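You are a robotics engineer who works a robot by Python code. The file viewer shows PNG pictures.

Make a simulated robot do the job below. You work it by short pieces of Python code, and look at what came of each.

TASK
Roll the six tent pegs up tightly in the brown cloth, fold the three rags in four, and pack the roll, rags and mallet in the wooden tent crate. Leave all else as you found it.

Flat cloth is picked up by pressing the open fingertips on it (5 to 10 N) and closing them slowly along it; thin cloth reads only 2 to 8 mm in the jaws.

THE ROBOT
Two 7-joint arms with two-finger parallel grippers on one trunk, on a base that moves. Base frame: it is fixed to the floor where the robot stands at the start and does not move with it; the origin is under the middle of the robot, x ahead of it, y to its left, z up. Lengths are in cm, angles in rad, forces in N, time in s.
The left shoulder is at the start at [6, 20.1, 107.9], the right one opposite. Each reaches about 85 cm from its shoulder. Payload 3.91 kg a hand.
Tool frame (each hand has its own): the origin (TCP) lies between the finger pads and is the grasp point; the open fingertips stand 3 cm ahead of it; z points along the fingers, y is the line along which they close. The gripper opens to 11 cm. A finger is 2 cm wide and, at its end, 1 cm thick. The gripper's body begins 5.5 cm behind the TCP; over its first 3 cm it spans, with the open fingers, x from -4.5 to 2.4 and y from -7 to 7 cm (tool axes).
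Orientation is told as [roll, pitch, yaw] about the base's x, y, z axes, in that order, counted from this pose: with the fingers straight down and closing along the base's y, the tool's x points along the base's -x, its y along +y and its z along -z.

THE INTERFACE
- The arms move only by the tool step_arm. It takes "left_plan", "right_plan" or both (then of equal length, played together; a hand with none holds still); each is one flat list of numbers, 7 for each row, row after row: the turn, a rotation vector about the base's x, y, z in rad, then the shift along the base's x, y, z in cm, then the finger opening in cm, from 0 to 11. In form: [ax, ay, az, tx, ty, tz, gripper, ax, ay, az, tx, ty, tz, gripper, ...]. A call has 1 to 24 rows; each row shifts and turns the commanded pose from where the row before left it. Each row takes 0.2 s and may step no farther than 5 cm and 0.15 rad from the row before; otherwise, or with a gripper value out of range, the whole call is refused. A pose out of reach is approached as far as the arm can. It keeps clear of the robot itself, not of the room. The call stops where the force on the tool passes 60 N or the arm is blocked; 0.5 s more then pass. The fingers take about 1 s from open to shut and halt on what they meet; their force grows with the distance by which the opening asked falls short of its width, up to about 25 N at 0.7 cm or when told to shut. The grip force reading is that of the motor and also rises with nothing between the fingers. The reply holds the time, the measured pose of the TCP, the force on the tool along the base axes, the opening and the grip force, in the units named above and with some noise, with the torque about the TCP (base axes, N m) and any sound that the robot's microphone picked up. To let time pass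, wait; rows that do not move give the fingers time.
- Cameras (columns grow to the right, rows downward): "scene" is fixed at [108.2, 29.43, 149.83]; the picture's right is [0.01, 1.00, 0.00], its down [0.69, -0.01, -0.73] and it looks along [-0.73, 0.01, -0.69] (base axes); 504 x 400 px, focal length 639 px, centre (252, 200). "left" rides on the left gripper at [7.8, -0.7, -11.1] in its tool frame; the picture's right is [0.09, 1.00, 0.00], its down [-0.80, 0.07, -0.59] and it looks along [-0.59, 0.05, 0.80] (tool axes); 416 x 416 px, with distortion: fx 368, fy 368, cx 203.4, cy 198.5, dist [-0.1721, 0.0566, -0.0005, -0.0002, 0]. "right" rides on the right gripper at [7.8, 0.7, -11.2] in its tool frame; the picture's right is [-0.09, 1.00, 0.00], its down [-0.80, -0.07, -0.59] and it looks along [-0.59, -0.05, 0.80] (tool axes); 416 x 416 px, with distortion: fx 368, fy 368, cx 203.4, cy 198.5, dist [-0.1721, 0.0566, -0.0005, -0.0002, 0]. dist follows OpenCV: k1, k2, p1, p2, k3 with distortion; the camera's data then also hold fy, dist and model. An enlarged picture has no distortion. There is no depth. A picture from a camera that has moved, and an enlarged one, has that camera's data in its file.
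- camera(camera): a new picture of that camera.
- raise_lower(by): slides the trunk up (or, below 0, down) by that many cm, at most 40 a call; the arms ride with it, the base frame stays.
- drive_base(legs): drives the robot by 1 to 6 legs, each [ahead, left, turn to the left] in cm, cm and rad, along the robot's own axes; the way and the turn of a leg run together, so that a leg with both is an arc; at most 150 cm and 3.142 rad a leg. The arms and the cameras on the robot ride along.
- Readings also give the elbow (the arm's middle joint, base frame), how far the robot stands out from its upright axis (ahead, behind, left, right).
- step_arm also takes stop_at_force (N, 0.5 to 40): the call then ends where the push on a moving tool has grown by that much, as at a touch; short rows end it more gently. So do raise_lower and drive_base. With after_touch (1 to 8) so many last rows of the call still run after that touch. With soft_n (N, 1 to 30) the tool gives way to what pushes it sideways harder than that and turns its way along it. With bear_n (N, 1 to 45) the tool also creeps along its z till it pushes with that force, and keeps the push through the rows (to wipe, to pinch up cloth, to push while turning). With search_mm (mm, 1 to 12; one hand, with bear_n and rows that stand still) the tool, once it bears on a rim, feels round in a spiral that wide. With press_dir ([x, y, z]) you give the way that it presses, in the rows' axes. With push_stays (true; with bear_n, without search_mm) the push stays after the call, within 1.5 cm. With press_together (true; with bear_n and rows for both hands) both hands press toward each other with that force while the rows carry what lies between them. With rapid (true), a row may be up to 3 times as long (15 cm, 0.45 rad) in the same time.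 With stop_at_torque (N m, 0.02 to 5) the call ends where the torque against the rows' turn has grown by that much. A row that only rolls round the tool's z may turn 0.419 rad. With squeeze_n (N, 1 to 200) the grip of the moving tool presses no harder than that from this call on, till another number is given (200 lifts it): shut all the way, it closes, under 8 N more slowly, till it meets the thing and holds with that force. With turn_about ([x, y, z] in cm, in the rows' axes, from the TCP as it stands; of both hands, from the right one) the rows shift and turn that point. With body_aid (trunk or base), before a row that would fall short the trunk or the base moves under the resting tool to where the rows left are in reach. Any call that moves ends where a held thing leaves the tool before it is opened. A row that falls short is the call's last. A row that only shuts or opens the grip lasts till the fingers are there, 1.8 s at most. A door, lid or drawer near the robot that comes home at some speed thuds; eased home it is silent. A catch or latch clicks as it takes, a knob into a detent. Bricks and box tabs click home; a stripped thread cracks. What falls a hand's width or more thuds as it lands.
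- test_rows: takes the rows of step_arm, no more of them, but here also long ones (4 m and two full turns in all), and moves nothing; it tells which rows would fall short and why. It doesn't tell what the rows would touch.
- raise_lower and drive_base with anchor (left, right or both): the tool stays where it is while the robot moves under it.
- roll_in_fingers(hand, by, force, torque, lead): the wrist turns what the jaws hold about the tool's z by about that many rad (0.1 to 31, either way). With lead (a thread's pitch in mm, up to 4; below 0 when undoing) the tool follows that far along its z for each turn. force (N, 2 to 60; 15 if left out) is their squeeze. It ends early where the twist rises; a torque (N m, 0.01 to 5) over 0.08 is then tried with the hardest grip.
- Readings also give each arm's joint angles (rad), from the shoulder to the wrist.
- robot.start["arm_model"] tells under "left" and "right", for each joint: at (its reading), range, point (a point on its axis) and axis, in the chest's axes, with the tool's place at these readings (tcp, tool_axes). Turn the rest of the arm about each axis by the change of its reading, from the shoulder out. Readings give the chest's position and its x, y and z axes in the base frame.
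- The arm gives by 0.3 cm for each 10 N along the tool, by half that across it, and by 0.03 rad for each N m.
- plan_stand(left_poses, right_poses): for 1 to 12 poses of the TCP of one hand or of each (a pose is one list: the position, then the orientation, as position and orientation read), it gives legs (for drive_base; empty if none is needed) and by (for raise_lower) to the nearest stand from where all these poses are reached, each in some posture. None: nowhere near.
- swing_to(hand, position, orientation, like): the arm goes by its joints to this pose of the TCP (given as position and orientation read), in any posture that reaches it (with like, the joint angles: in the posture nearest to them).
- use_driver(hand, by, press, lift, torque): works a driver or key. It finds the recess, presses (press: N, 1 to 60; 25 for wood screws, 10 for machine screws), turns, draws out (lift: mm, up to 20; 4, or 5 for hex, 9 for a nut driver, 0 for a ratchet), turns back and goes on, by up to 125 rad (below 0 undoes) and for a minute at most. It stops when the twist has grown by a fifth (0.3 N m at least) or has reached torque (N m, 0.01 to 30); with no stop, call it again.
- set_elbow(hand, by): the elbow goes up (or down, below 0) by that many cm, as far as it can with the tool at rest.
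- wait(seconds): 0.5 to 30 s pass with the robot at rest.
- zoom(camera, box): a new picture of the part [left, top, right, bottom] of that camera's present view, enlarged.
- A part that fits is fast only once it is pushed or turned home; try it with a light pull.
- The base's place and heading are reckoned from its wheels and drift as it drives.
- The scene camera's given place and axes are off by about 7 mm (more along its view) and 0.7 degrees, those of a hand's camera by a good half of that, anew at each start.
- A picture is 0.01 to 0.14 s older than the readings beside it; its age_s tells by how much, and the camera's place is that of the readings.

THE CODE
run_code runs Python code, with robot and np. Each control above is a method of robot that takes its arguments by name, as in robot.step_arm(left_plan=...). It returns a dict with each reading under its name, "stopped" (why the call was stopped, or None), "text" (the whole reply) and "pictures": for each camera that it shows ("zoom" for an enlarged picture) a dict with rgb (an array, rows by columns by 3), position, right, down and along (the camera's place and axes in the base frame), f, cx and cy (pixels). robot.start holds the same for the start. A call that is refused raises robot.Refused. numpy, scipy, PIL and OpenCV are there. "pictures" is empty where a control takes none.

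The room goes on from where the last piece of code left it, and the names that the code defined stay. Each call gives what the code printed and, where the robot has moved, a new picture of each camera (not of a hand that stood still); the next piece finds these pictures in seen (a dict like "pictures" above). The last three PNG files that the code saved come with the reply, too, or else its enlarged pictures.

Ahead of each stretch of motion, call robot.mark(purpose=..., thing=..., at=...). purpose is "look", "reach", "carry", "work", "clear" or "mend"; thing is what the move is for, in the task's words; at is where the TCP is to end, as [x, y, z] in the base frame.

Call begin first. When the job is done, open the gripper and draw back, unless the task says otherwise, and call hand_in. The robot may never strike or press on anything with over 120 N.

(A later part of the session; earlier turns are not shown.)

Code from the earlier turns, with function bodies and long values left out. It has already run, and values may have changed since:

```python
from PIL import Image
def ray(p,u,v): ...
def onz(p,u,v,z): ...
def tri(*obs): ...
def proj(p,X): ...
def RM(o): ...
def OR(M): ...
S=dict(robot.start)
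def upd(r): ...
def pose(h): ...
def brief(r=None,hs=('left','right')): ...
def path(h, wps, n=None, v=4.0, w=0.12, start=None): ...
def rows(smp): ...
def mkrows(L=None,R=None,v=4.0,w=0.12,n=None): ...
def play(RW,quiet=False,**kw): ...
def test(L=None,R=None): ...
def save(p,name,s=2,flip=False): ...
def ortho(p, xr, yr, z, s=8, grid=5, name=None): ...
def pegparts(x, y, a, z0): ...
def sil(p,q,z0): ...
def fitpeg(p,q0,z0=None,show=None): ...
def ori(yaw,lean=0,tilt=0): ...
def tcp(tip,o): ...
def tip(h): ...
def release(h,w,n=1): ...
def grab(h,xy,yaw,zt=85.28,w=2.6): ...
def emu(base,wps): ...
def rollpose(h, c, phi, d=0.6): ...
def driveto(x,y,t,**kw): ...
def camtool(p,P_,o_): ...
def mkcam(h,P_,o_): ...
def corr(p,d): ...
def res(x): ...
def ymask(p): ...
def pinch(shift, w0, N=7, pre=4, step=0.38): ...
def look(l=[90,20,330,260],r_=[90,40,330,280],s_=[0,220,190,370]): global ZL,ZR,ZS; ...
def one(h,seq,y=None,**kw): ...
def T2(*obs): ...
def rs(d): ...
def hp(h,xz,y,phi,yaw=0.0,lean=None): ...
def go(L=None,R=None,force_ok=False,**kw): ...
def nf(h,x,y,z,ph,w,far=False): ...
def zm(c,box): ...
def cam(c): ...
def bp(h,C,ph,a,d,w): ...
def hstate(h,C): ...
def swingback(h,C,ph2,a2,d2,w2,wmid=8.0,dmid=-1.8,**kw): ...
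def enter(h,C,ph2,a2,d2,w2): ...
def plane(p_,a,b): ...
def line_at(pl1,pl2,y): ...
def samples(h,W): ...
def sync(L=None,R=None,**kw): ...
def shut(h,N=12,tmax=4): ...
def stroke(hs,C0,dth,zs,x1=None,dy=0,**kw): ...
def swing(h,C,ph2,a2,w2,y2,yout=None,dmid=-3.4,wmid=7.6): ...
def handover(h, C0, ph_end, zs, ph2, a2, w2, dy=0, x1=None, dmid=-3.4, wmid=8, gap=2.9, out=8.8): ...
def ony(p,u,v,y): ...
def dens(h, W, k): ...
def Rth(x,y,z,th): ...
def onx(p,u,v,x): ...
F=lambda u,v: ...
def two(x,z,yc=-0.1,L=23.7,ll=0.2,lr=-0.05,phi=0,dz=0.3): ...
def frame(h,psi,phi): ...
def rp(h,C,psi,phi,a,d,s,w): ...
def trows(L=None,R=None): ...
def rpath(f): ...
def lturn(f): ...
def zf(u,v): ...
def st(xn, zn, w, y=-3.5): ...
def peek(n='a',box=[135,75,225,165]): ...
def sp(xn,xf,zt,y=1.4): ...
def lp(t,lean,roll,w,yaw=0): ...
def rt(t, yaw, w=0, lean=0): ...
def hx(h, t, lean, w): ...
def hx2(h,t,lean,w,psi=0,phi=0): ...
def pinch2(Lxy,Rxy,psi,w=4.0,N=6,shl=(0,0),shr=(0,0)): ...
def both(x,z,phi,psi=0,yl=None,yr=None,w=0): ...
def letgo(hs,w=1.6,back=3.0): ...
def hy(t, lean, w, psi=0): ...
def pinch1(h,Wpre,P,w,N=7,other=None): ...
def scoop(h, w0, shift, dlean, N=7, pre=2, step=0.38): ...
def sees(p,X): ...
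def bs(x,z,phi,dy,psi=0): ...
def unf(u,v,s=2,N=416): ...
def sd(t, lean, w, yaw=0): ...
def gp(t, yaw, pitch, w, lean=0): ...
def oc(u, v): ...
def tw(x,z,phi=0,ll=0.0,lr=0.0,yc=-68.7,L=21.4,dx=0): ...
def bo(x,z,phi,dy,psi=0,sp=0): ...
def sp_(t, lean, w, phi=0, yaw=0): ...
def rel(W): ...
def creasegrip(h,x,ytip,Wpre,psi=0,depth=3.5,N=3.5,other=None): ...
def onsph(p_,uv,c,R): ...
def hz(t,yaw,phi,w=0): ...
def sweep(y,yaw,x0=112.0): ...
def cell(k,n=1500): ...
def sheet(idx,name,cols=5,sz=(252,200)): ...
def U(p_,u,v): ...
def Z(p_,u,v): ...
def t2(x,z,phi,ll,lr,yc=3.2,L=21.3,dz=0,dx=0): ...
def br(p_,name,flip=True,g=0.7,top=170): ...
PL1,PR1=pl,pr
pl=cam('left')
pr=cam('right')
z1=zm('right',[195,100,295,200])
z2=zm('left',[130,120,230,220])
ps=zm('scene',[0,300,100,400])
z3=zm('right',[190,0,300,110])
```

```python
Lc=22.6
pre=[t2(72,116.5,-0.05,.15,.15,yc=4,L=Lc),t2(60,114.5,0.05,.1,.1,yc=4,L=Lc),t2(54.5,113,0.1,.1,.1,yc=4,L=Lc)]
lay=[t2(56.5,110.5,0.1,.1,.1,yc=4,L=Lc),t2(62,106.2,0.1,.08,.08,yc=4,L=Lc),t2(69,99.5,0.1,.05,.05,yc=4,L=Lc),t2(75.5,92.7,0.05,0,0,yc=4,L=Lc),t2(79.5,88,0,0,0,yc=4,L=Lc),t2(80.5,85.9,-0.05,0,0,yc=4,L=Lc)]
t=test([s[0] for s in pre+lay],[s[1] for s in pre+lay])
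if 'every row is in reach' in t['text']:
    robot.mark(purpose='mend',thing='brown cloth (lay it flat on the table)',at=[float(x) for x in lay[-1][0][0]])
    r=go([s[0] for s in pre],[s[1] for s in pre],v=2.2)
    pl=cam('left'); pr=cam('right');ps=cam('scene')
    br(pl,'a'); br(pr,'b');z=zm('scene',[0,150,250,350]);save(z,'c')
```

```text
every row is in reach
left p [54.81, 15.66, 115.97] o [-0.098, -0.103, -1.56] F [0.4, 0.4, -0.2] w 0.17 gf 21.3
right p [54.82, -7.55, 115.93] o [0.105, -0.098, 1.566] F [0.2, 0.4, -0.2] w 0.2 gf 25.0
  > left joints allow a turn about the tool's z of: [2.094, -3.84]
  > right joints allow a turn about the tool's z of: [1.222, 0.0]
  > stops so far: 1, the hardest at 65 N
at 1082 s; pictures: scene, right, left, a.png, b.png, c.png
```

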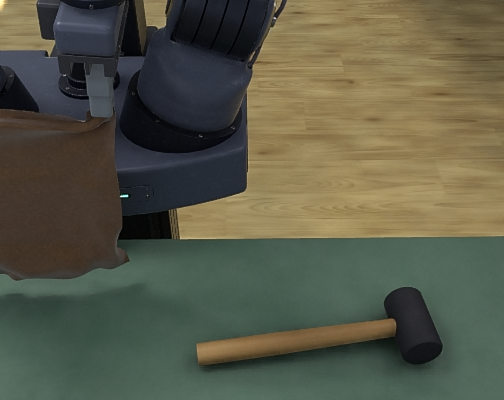

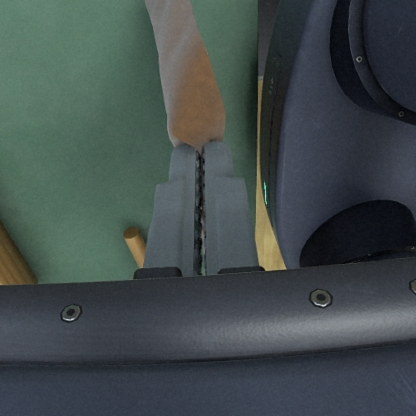

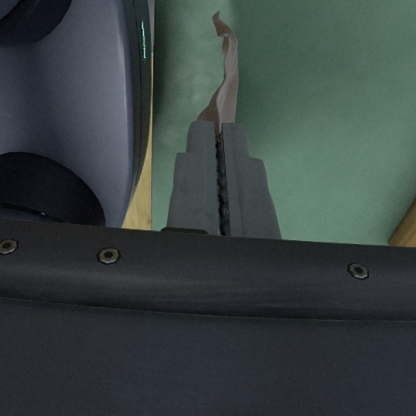

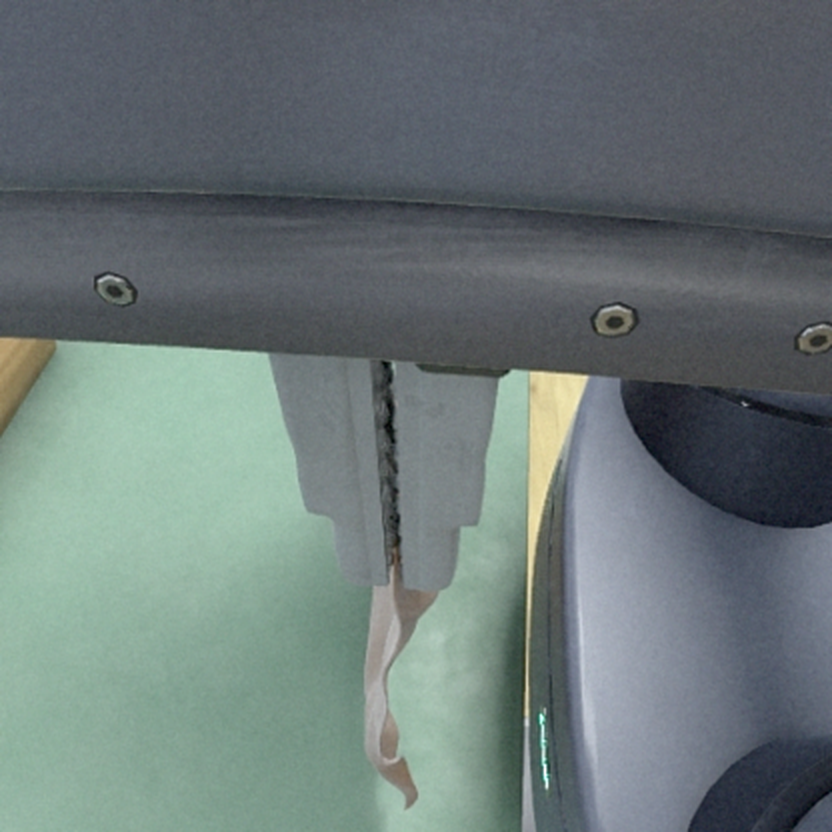

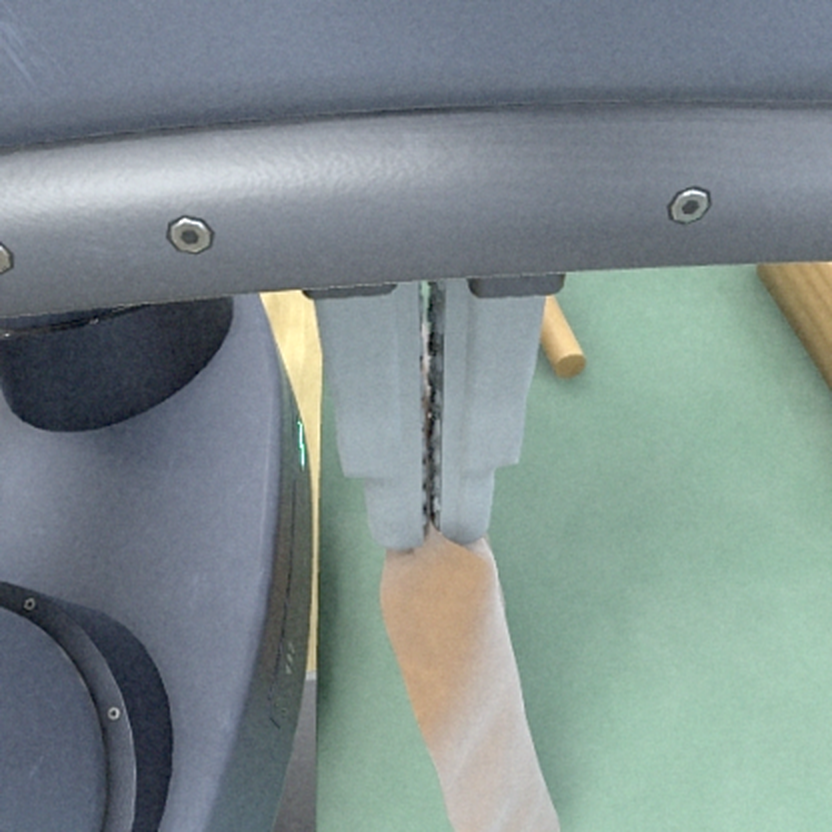

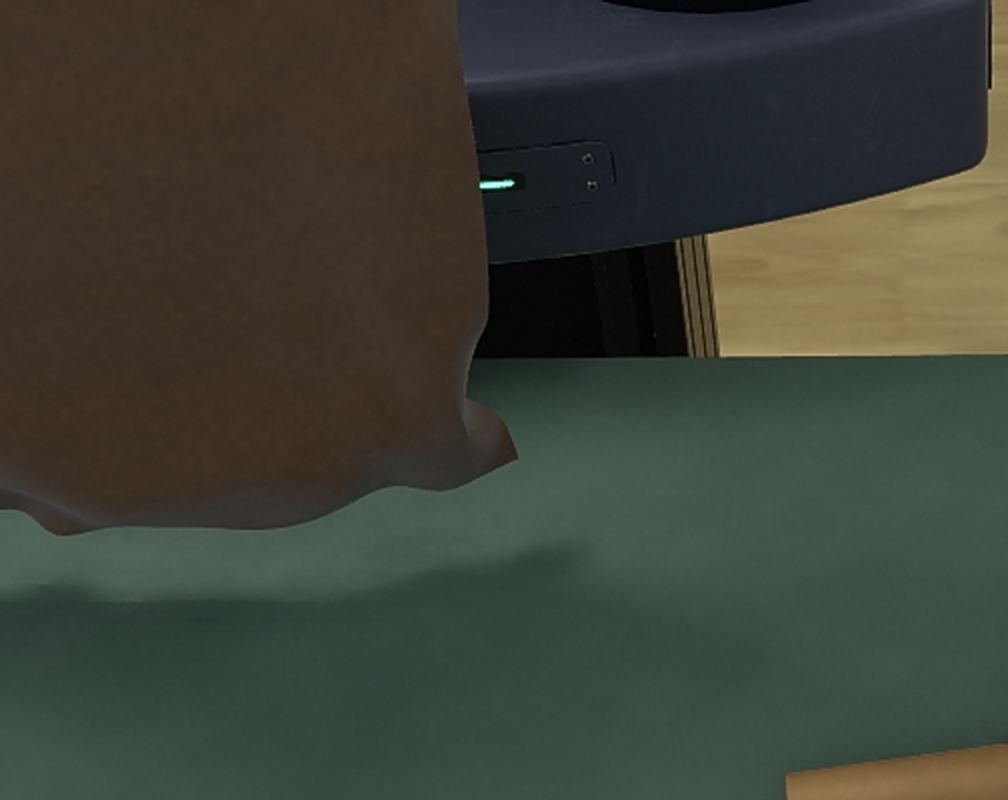

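```python
for uv in [(250,530),(65,535),(518,460),(440,490)]: print(np.round(onx(z,*zf(*uv),54.3),1) if False else np.round(onx(ps,uv[0]*250/1008,150+uv[1]*200/800,54.3),1))
r=go([s[0] for s in lay[:4]],[s[1] for s in lay[:4]],v=1.5)
pl=cam('left'); pr=cam('right');ps=cam('scene')
a=ortho(pl,(50,86),(-16,24),85.2,s=14,grid=2); b=ortho(pr,(50,86),(-16,24),85.2,s=14,grid=2)
im=Image.new('RGB',(a.size[0]*2,a.size[1])); im.paste(a,(0,0)); im.paste(b,(a.size[0],0)); im.save('o.png')
z=zm('scene',[0,220,225,400]);save(z,'c')
```

```text
[54.3  6.1 86.3]
[54.3  0.1 86.2]
[54.3 15.1 89.6]
[54.3 12.5 88.2]
left p [75.67, 15.32, 95.71] o [-0.052, 0.0, -1.569] F [0.3, -0.1, 0.2] w 0.17 gf 20.6
right p [75.6, -7.38, 95.66] o [0.042, 0.002, 1.566] F [0.0, 1.0, -0.2] w 0.2 gf 25.0
  > left joints allow a turn about the tool's z of: [2.443, -4.189]
  > right joints allow a turn about the tool's z of: [2.094, -4.363]
  > stops so far: 1, the hardest at 65 N
at 1087 s; pictures: scene, right, left, o.png, c.png
```

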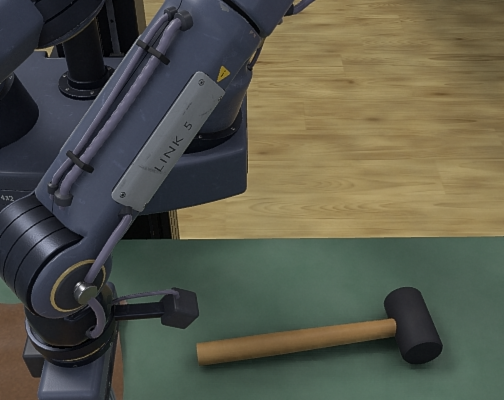

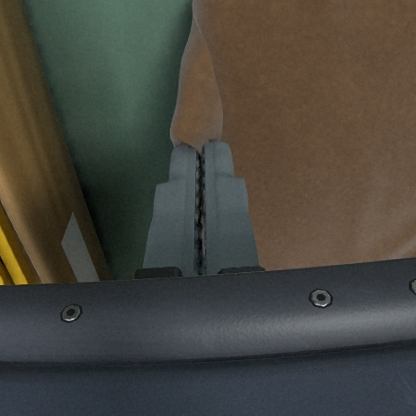

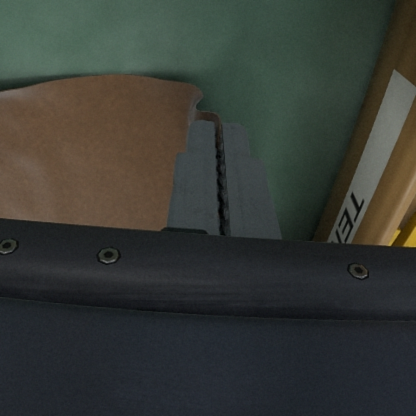

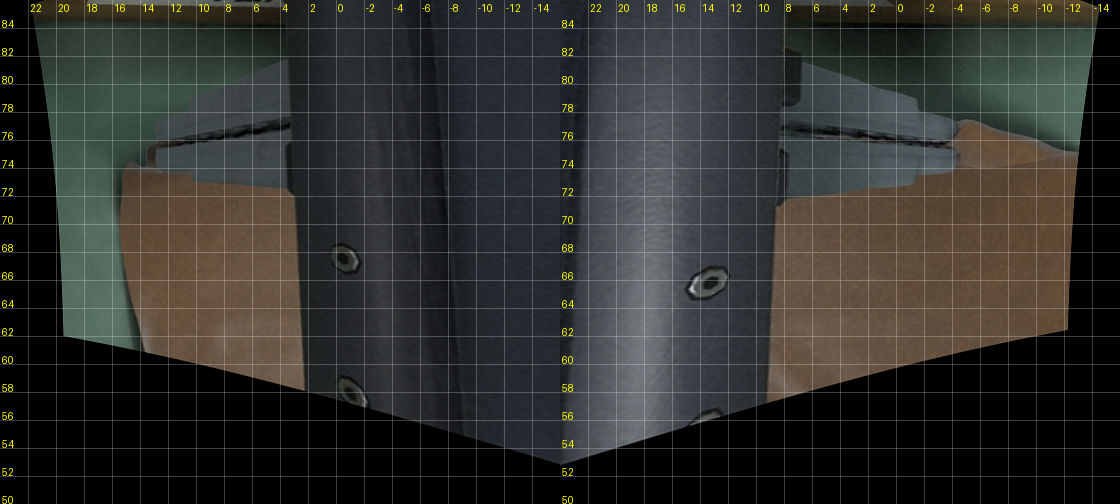

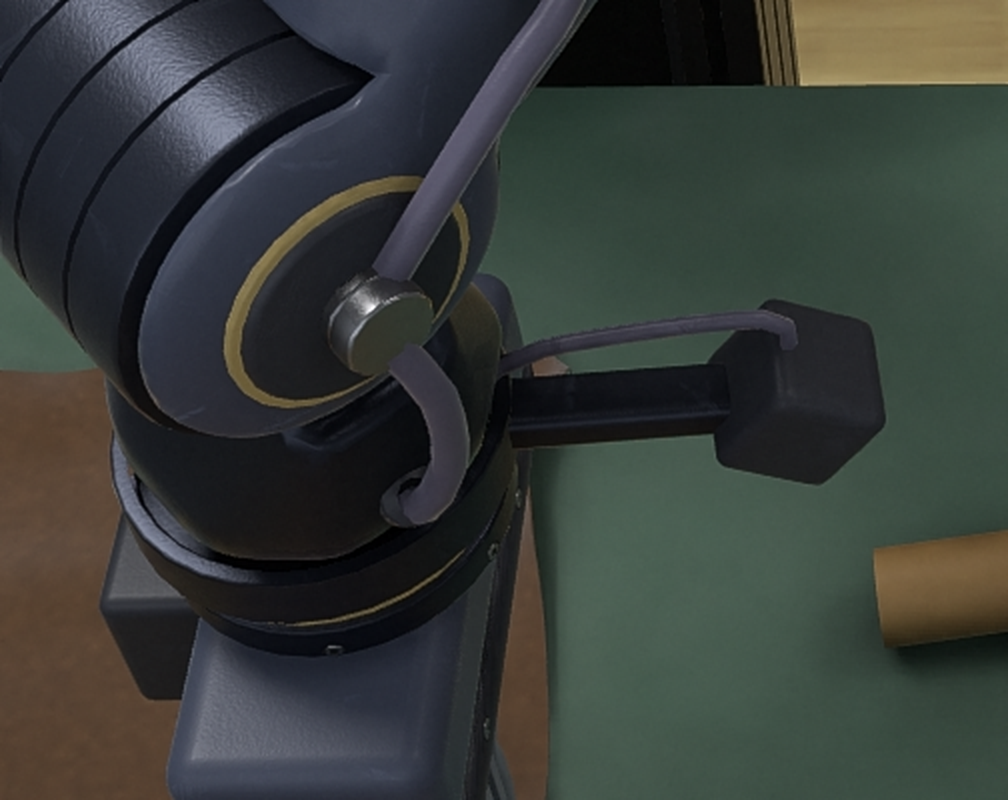

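```python
print(onz(ps,10,303.7,85.2),onz(ps,126,302,85.5))
fin=[t2(78.6,89.3,0.03,0,0,yc=4,L=Lc),t2(80.4,87.0,0,0,0,yc=4,L=Lc),t2(80.9,85.9,-0.03,0,0,yc=4,L=Lc)]
r=go([s[0] for s in fin],[s[1] for s in fin],v=1.0,quiet=True)
robot.mark(purpose='clear',thing='brown cloth',at=[81,15.3,94])
r=letgo(['left','right'],w=2.4,back=4.0)
print(tip('left'),tip('right'))
pl=cam('left'); pr=cam('right')
br(pl,'a'); br(pr,'b')
```

```text
[56.742 -0.302 85.2  ] [56.983 14.591 85.5  ]
[80.803 15.23  90.181] [80.734 -7.246 90.281]
at 1091 s; pictures: scene, right, left, a.png, b.png
```

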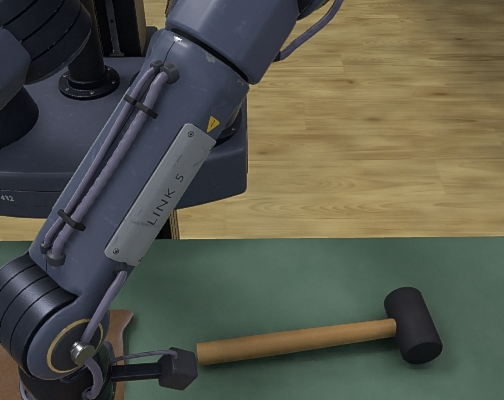

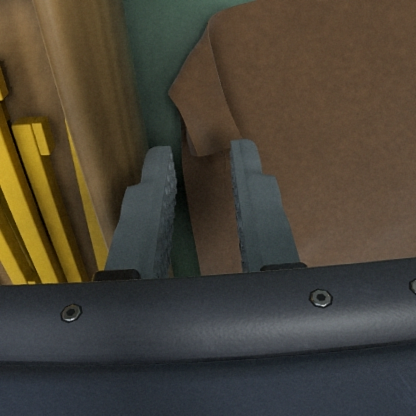

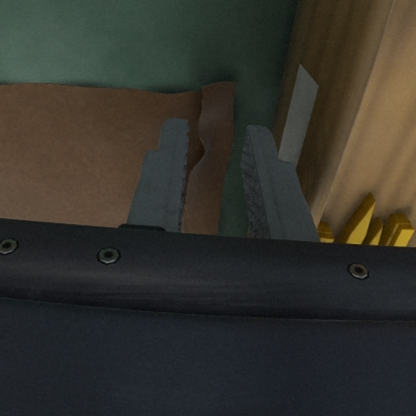

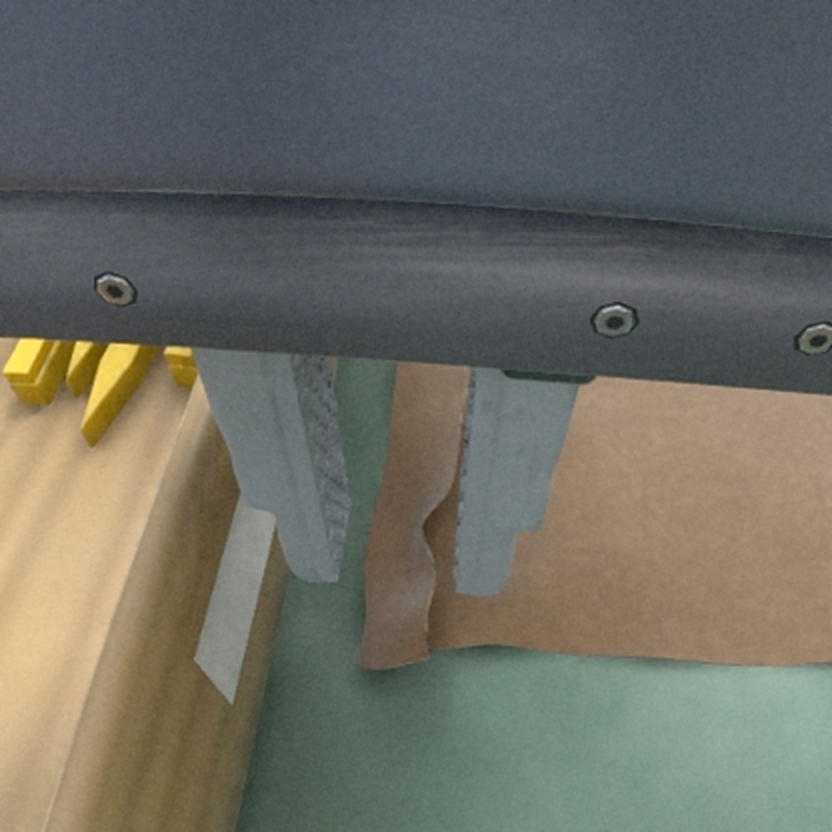

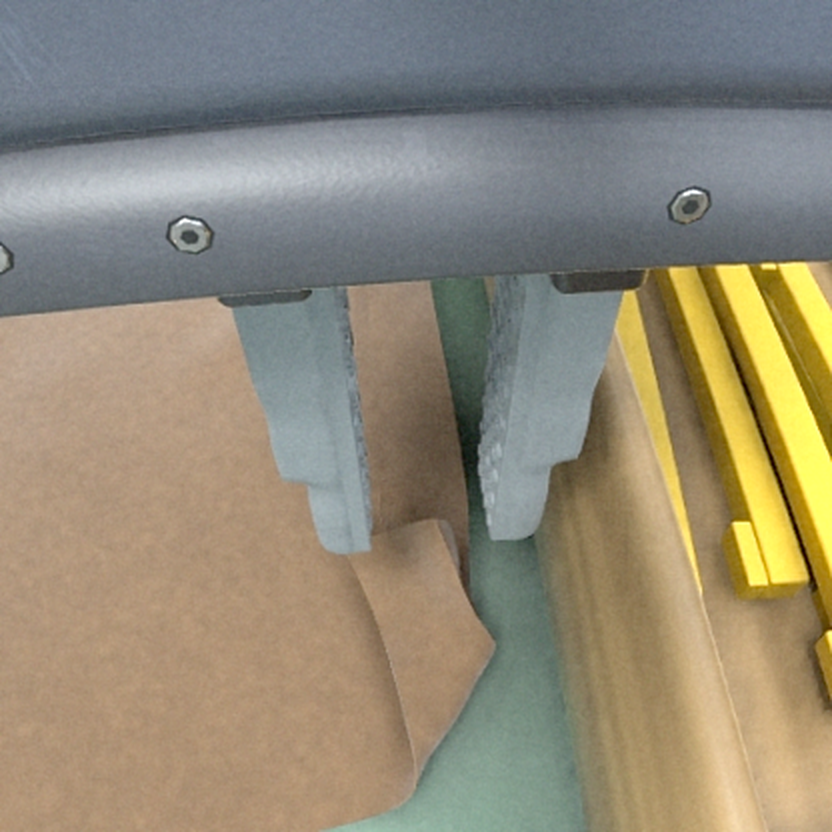

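```python
WR=[hx2('right',(82.5,-6,96),0,4,0,-0.05),hx2('right',(88,-3,98),0,6,0,-0.1),hx2('right',(92,-1.5,96.5),0,7,0,-0.1)]
WL=[hx2('left',(79,16.5,94),0.1,2,0,0),hx2('left',(72,19,98),0.3,2,0,0),hx2('left',(67,19.5,98),0.4,2,0,0)]
t=test(WL,WR)
if 'every row is in reach' in t['text']:
    robot.mark(purpose='reach',thing='tent pegs',at=[float(x) for x in WR[-1][0]])
    r=go(WL,WR,v=2.5)
    pl=cam('left'); pr=cam('right')
    br(pl,'a'); br(pr,'b'); ortho(pr,(84,102),(-16,14),87.2,s=30,grid=2,name='o')
```

```text
every row is in reach
left p [66.94, 20.77, 100.71] o [0.005, -0.396, -1.574] F [0.0, 0.5, -1.0] w 1.97 gf 0.0
right p [91.73, -1.55, 99.55] o [-0.098, -0.004, 1.569] F [0.0, 0.2, -0.1] w 7.02 gf 0.0
  > left joints allow a turn about the tool's z of: [2.443, -5.585]
  > right joints allow a turn about the tool's z of: [1.745, -4.538]
  > stops so far: 1, the hardest at 65 N
at 1094 s; pictures: scene, right, left, a.png, b.png, o.png
```

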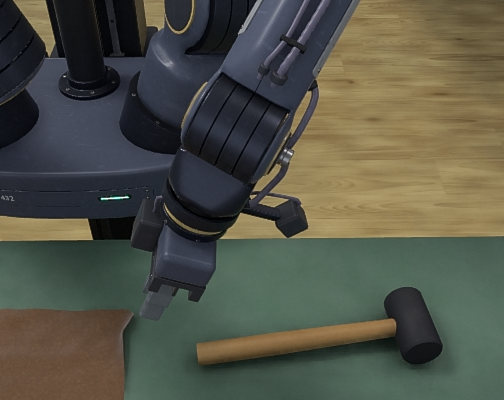

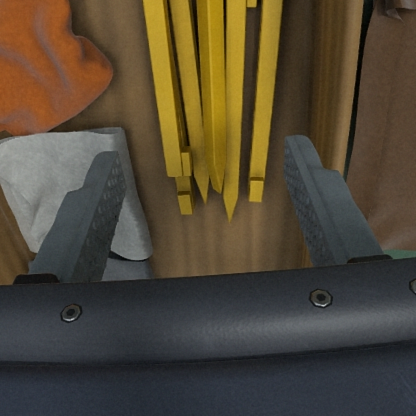

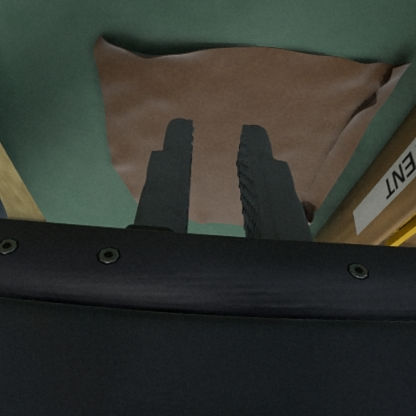

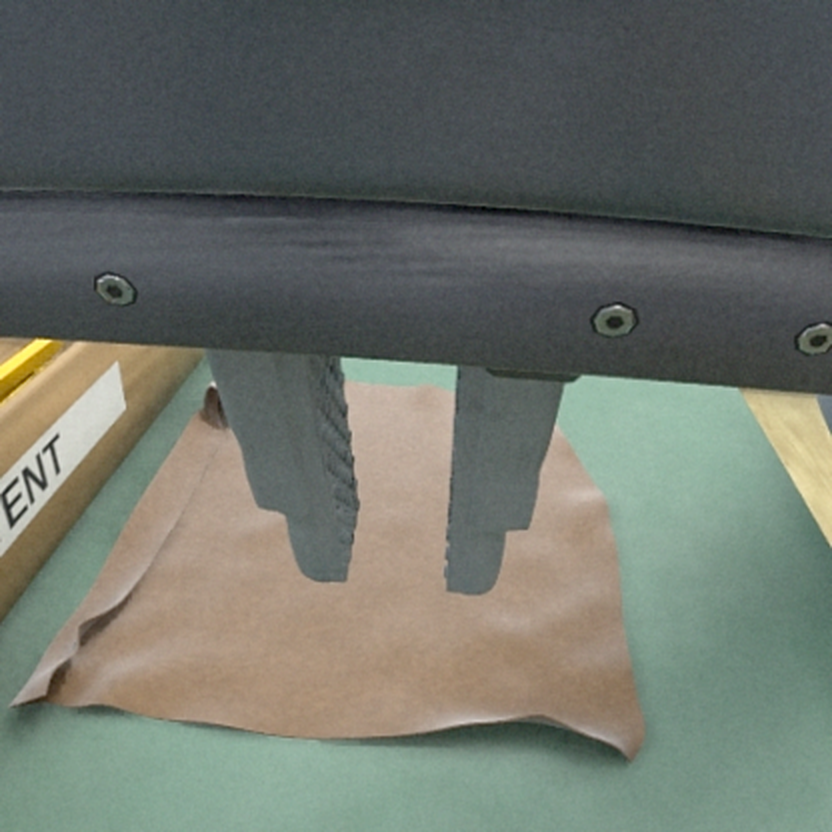

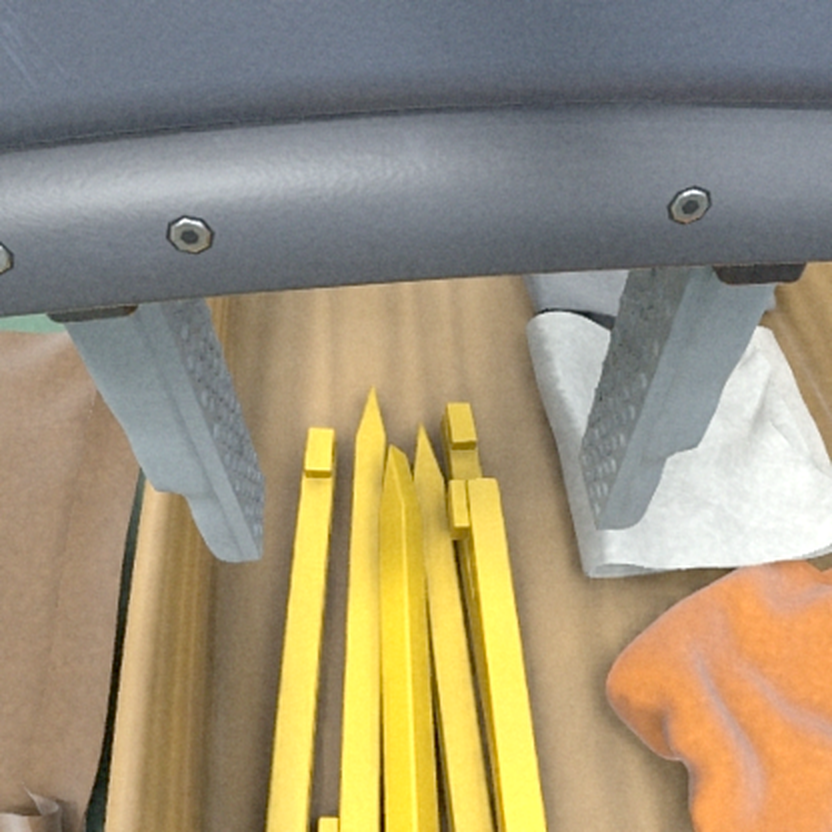

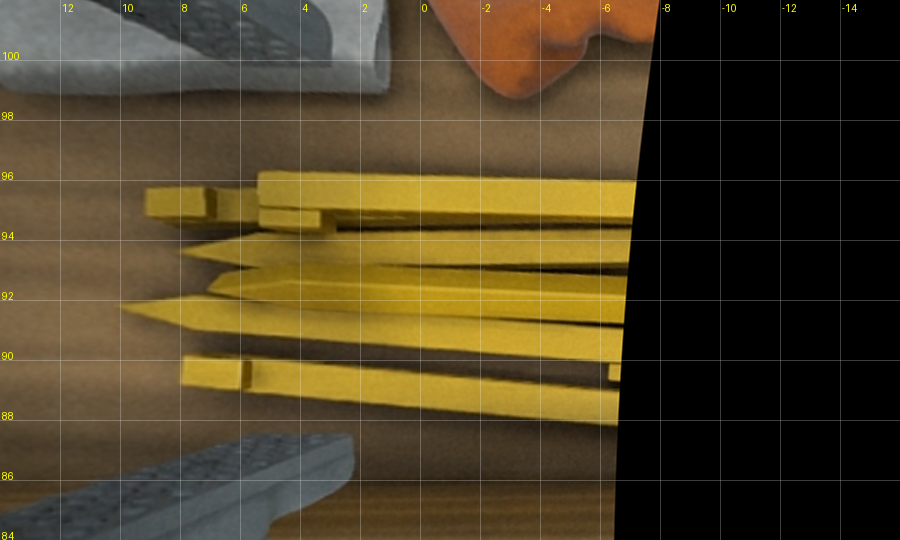

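```python
PR3=pr
ps_=-0.03
WR=[hx2('right',(93.85,-1.9,91.5),0,5.2,ps_,0),hx2('right',(93.85,-1.9,88.6),0,5.0,ps_,0)]
t=test(R=WR)
if 'every row is in reach' in t['text']:
    r=go(R=WR,v=1.8)
    pr=cam('right'); br(pr,'b'); ortho(pr,(86,100),(-12,12),87.0,s=40,grid=1,name='o')
    print(tip('right'))
    for sx in (-2.5,2.5): 
        uv,_=proj(pr,np.array([tip('right')+[sx,-1,0]])); print(2*(415-uv))
    ortho(pl,(52,88),(-16,20),85.2,s=22,grid=2,name='c')
```

```text
every row is in reach
right p [93.89, -1.9, 91.5] o [0.002, 0.005, 1.545] F [-0.1, 0.0, 0.0] w 5.02 gf 0.1
  > right joints allow a turn about the tool's z of: [1.571, -4.538]
  > stops so far: 1, the hardest at 65 N
[93.884 -1.915 88.5  ]
[[312.603 562.133]]
[[546.877 536.939]]
at 1096 s; pictures: scene, right, b.png, o.png, c.png
```

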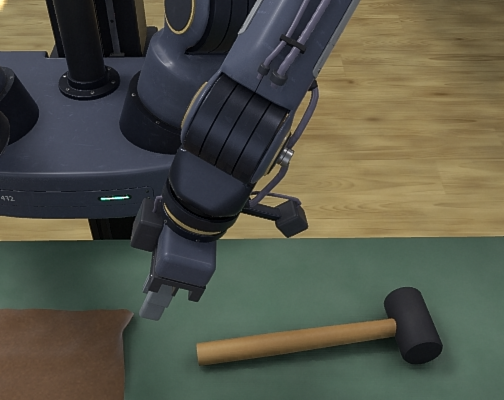

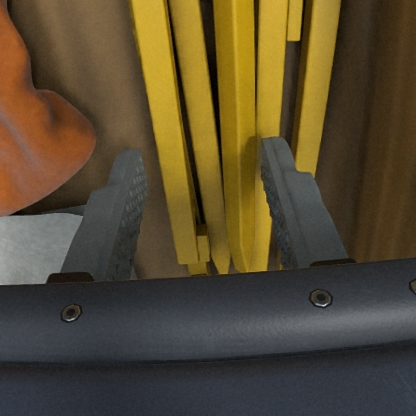

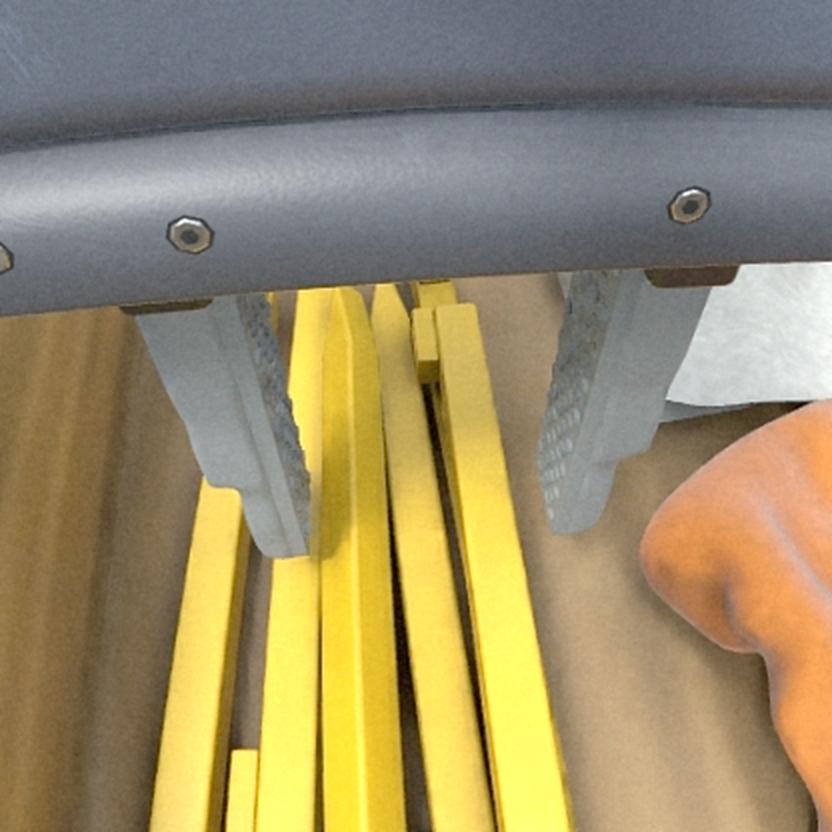

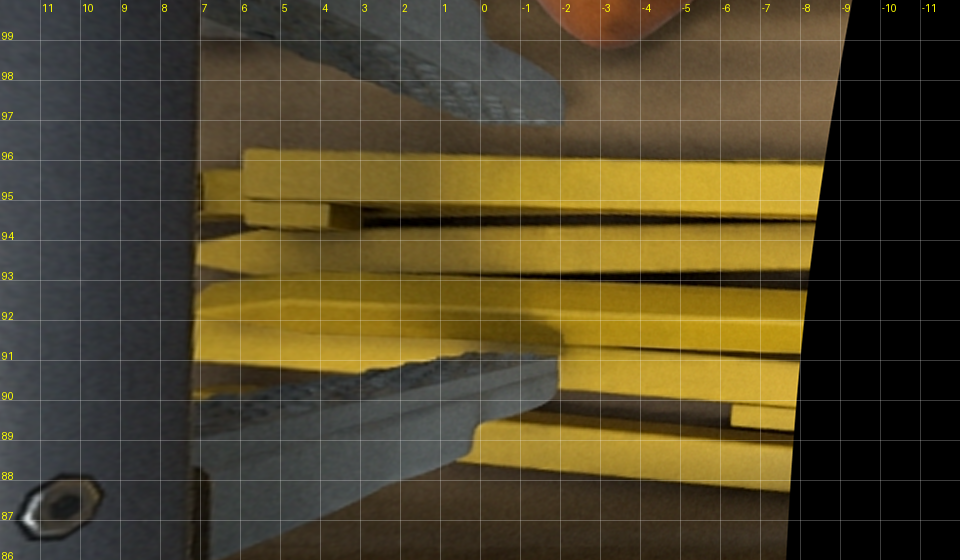

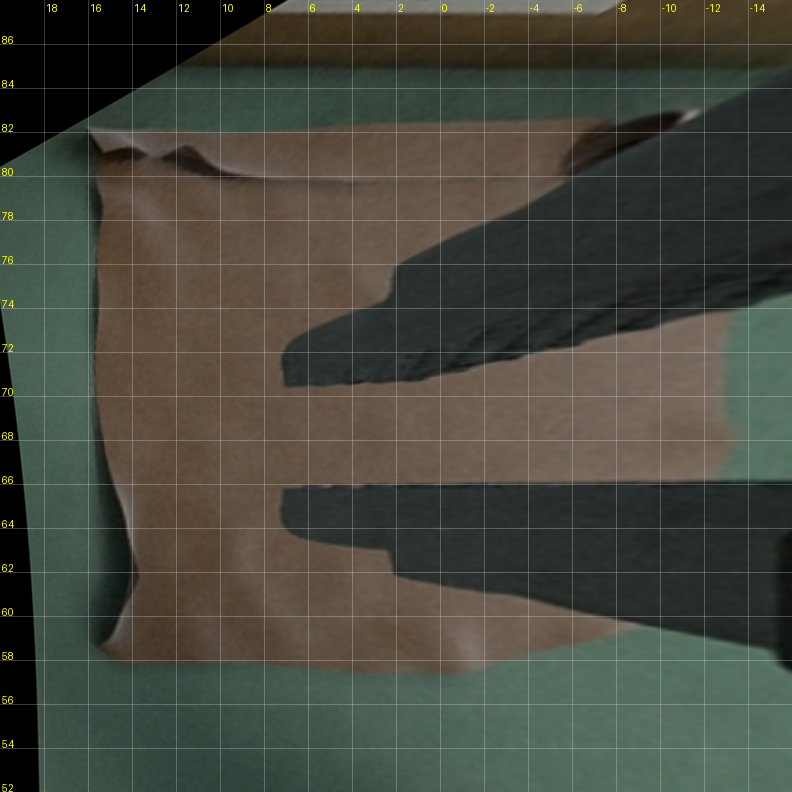

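```python
robot.mark(purpose='mend',thing='tent pegs (take the bottom row out of the crate)',at=[93.8,-1.9,89.0])
r=go(R=[hx2('right',(93.8,-1.9,86.8),0,5.0,ps_,0)],v=0.35,stop_at_force=2.5)
t0=tip('right');print(t0)
if r['stopped'] and t0[2]>86.75:
    r=play({'right':[[0,0,0,-0.42,0.01,0,5.0]]*3+[[0,0,0,-0.2,0,0,5.0]]},quiet=True)
    print(tip('right'),S['right_contact_force'])
    r=play({'right':[[0,0,0,0,0,0.5,5.0],[0,0,0,0.7,0,0.1,5.0],[0,0,0,0.7,0,0,5.0]]})
    pr=cam('right'); br(pr,'b'); ortho(pr,(86,100),(-12,12),87.0,s=40,grid=1,name='o')
```

```text
right p [93.82, -1.93, 89.99] o [-0.005, -0.002, 1.536] F [0.2, -0.2, -0.1] w 5.02 gf 0.1
STOPPED: stopped in row 5 (right hand): the force on the tool changed by as much as was asked; the commanded pose now lies on the row's line, as far along as the tool got
  > right joints allow a turn about the tool's z of: [1.571, -4.538]
  > stops so far: 1, the hardest at 65 N
  > stopped in row 5 (right hand): the force on the tool changed by as much as was asked; the commanded pose now lies on the row's line, as far along as the tool got
[93.835 -1.925 86.99 ]
[92.401 -1.889 87.   ] [0.1, 0.2, -0.3]
right p [93.73, -1.82, 90.57] o [-0.004, -0.002, 1.536] F [0.0, 0.1, -0.3] w 5.02 gf 0.0
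  > right joints allow a turn about the tool's z of: [1.571, -4.538]
  > stops so far: 1, the hardest at 65 N
at 1100 s; pictures: scene, right, b.png, o.png
```

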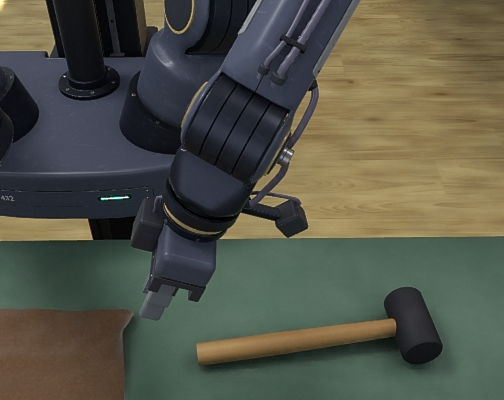

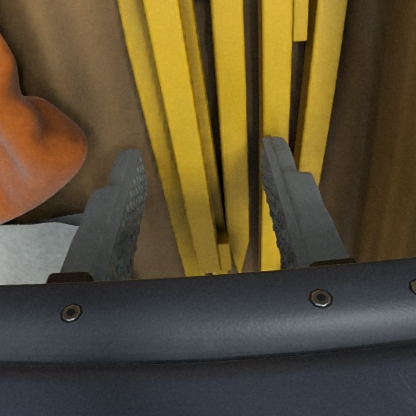

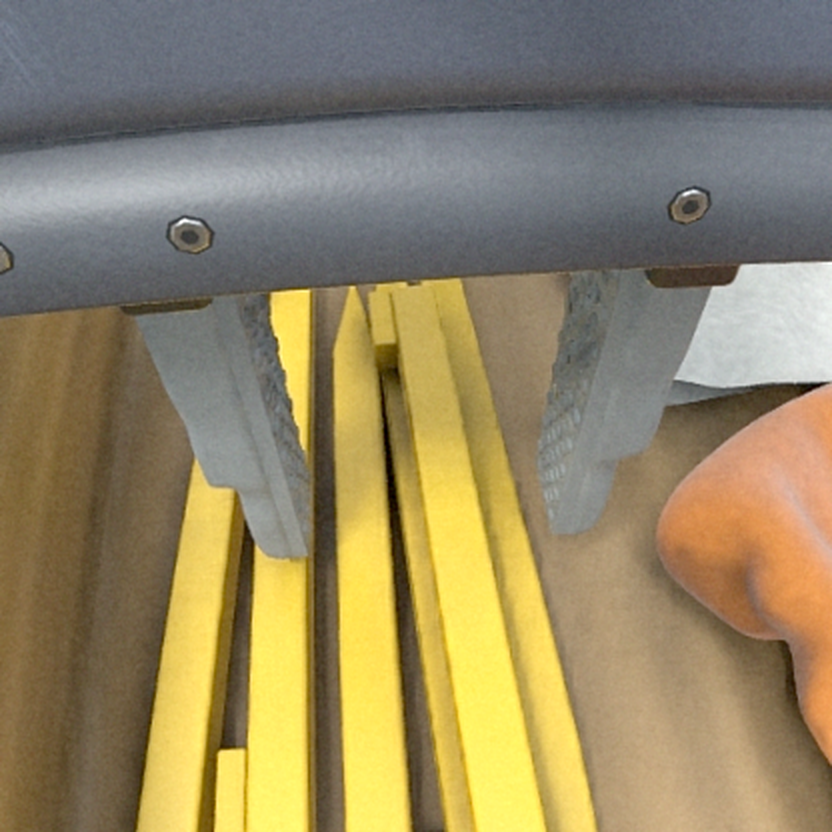

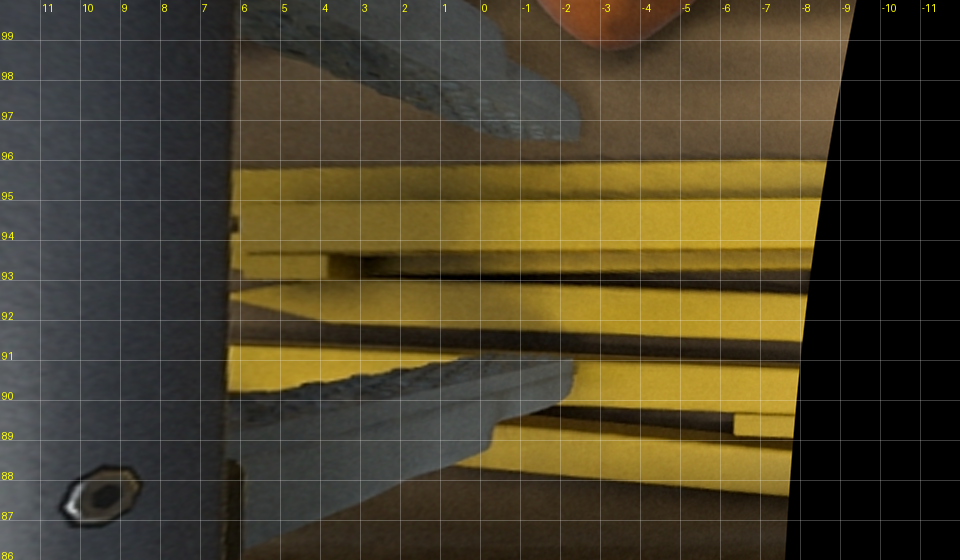

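```python
r=go(R=[hx2('right',(93.75,-1.9,86.87),0,5.0,ps_,0)],n=2)
r=play({'right':[[0,0,0,-0.15,0,0,5.3],[0,0,0,-0.15,0,0,5.6],[0,0,0,-0.12,0,0,5.9],[0,0,0,0,0,0,5.9]]})
r=go(R=[hx2('right',(93.4,-1.9,87.4),0,5.9,ps_,0),hx2('right',(94.1,-1.9,87.45),0,5.2,ps_,0)],n=3)
pr=cam('right'); br(pr,'b'); ortho(pr,(86,100),(-12,12),87.0,s=40,grid=1,name='o')
```

```text
right p [93.75, -1.96, 89.98] o [-0.002, 0.0, 1.545] F [-0.6, 0.3, 1.7] w 5.02 gf 0.7
  > right joints allow a turn about the tool's z of: [1.571, -4.538]
  > stops so far: 1, the hardest at 65 N
right p [93.35, -1.98, 89.96] o [0.003, 0.002, 1.545] F [1.1, 0.1, 2.0] w 5.89 gf 0.2
  > right joints allow a turn about the tool's z of: [1.571, -4.538]
  > stops so far: 1, the hardest at 65 N
right p [94.09, -1.91, 90.39] o [0.002, 0.003, 1.539] F [-0.5, 0.0, 0.0] w 5.19 gf 0.2
  > right joints allow a turn about the tool's z of: [1.571, -4.538]
  > stops so far: 1, the hardest at 65 N
at 1102 s; pictures: scene, right, b.png, o.png
```

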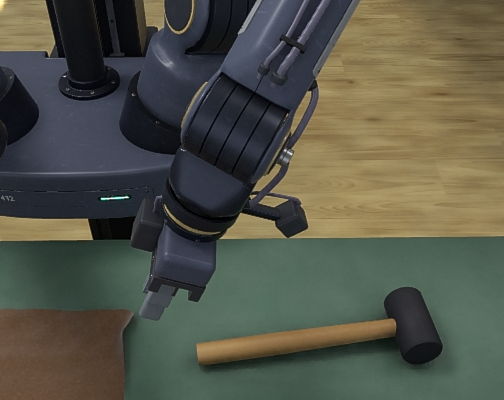

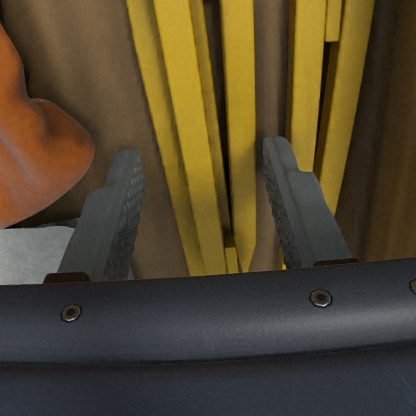

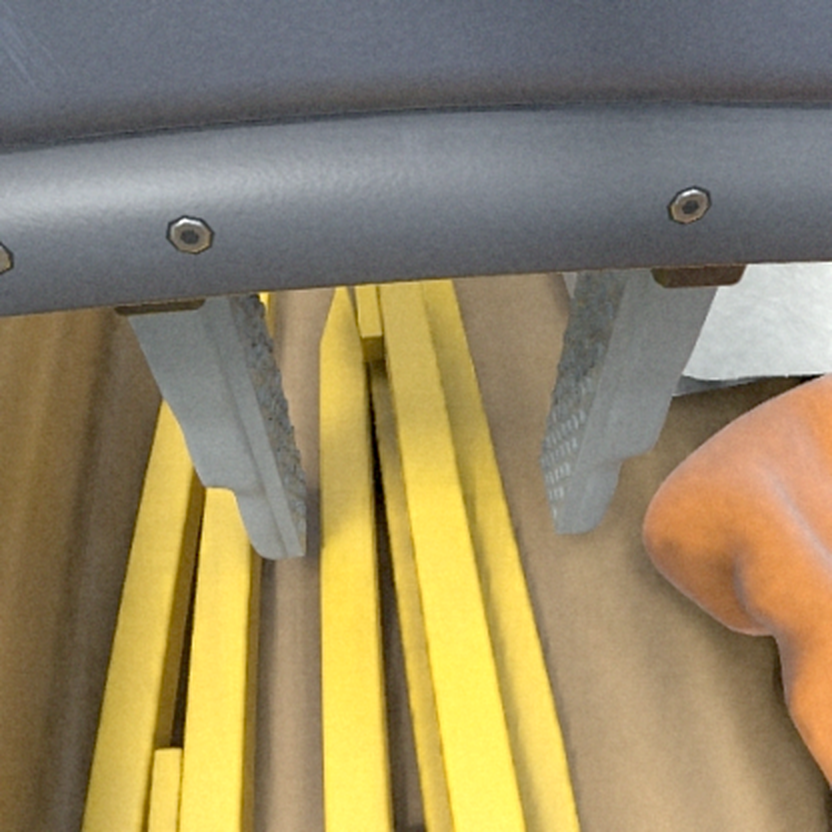

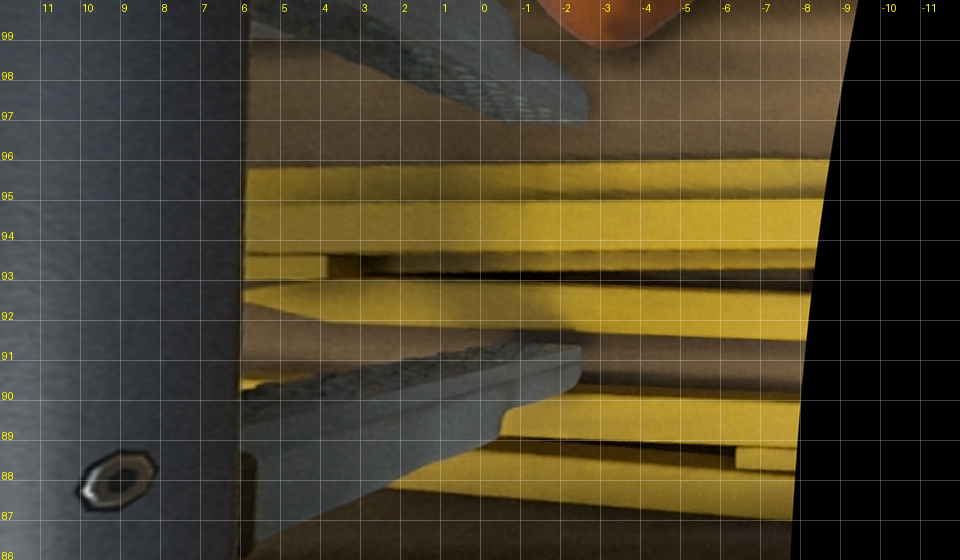

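```python
r=go(R=[hx2('right',(94.15,-1.9,86.0),0,5.2,ps_,0)],v=0.4,stop_at_force=4)
if not r['stopped'] or tip('right')[2]<86.2:
    r=play({'right':[[0,0,0,-0.05,0,0,w] for w in (4.8,4.4,4.0,3.6,3.2,0)]},squeeze_n=16,quiet=True)
    r=upd(robot.wait(seconds=0.5));brief(r,('right',))
pr=cam('right'); br(pr,'b')
```

```text
right p [94.13, -1.87, 88.99] o [-0.007, -0.005, 1.539] F [0.3, 0.1, -0.1] w 5.19 gf 0.0
  > right joints allow a turn about the tool's z of: [1.571, -4.538]
  > stops so far: 1, the hardest at 65 N
right p [93.86, -1.88, 89.03] o [-0.002, 0.0, 1.541] F [-0.3, 0.3, 2.0] w 3.83 gf 15.1
  > stops so far: 1, the hardest at 65 N
at 1116 s; pictures: scene, right, b.png
```

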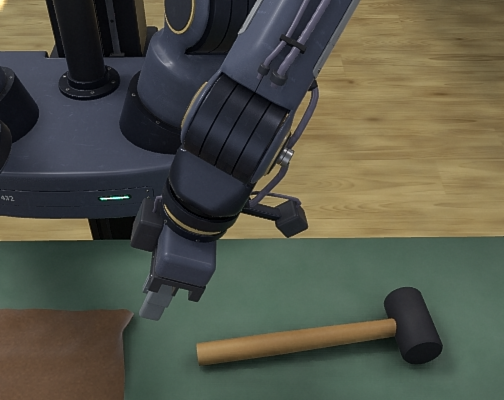

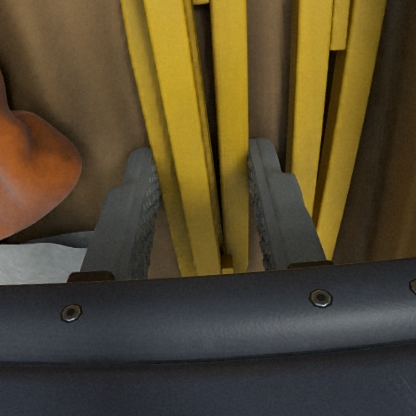

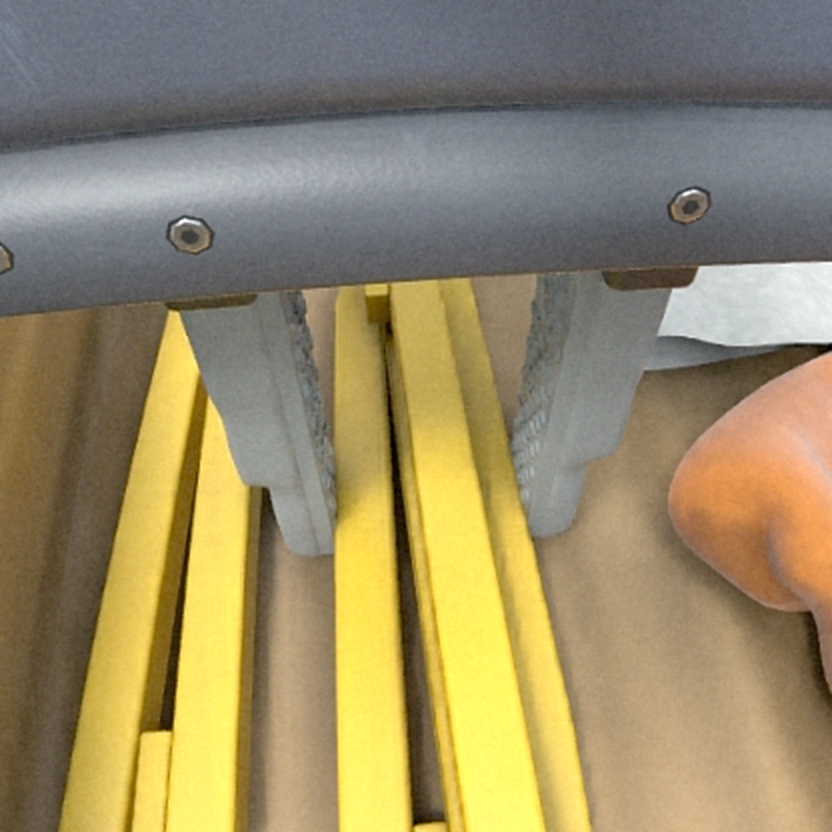

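```python
robot.mark(purpose='mend',thing='tent pegs (bottom row onto the brown cloth)',at=[68.9,0.2,88.6])
r=go(R=[hx2('right',(93.8,-1.9,88.0),0,0,ps_,0)],v=0.5)
pr=cam('right'); br(pr,'b')
```

```text
right p [93.79, -1.89, 90.97] o [-0.002, 0.0, 1.539] F [-0.2, 0.0, -1.2] w 3.83 gf 14.7
  > right joints allow a turn about the tool's z of: [1.571, -4.538]
  > stops so far: 1, the hardest at 65 N
at 1117 s; pictures: scene, right, b.png
```

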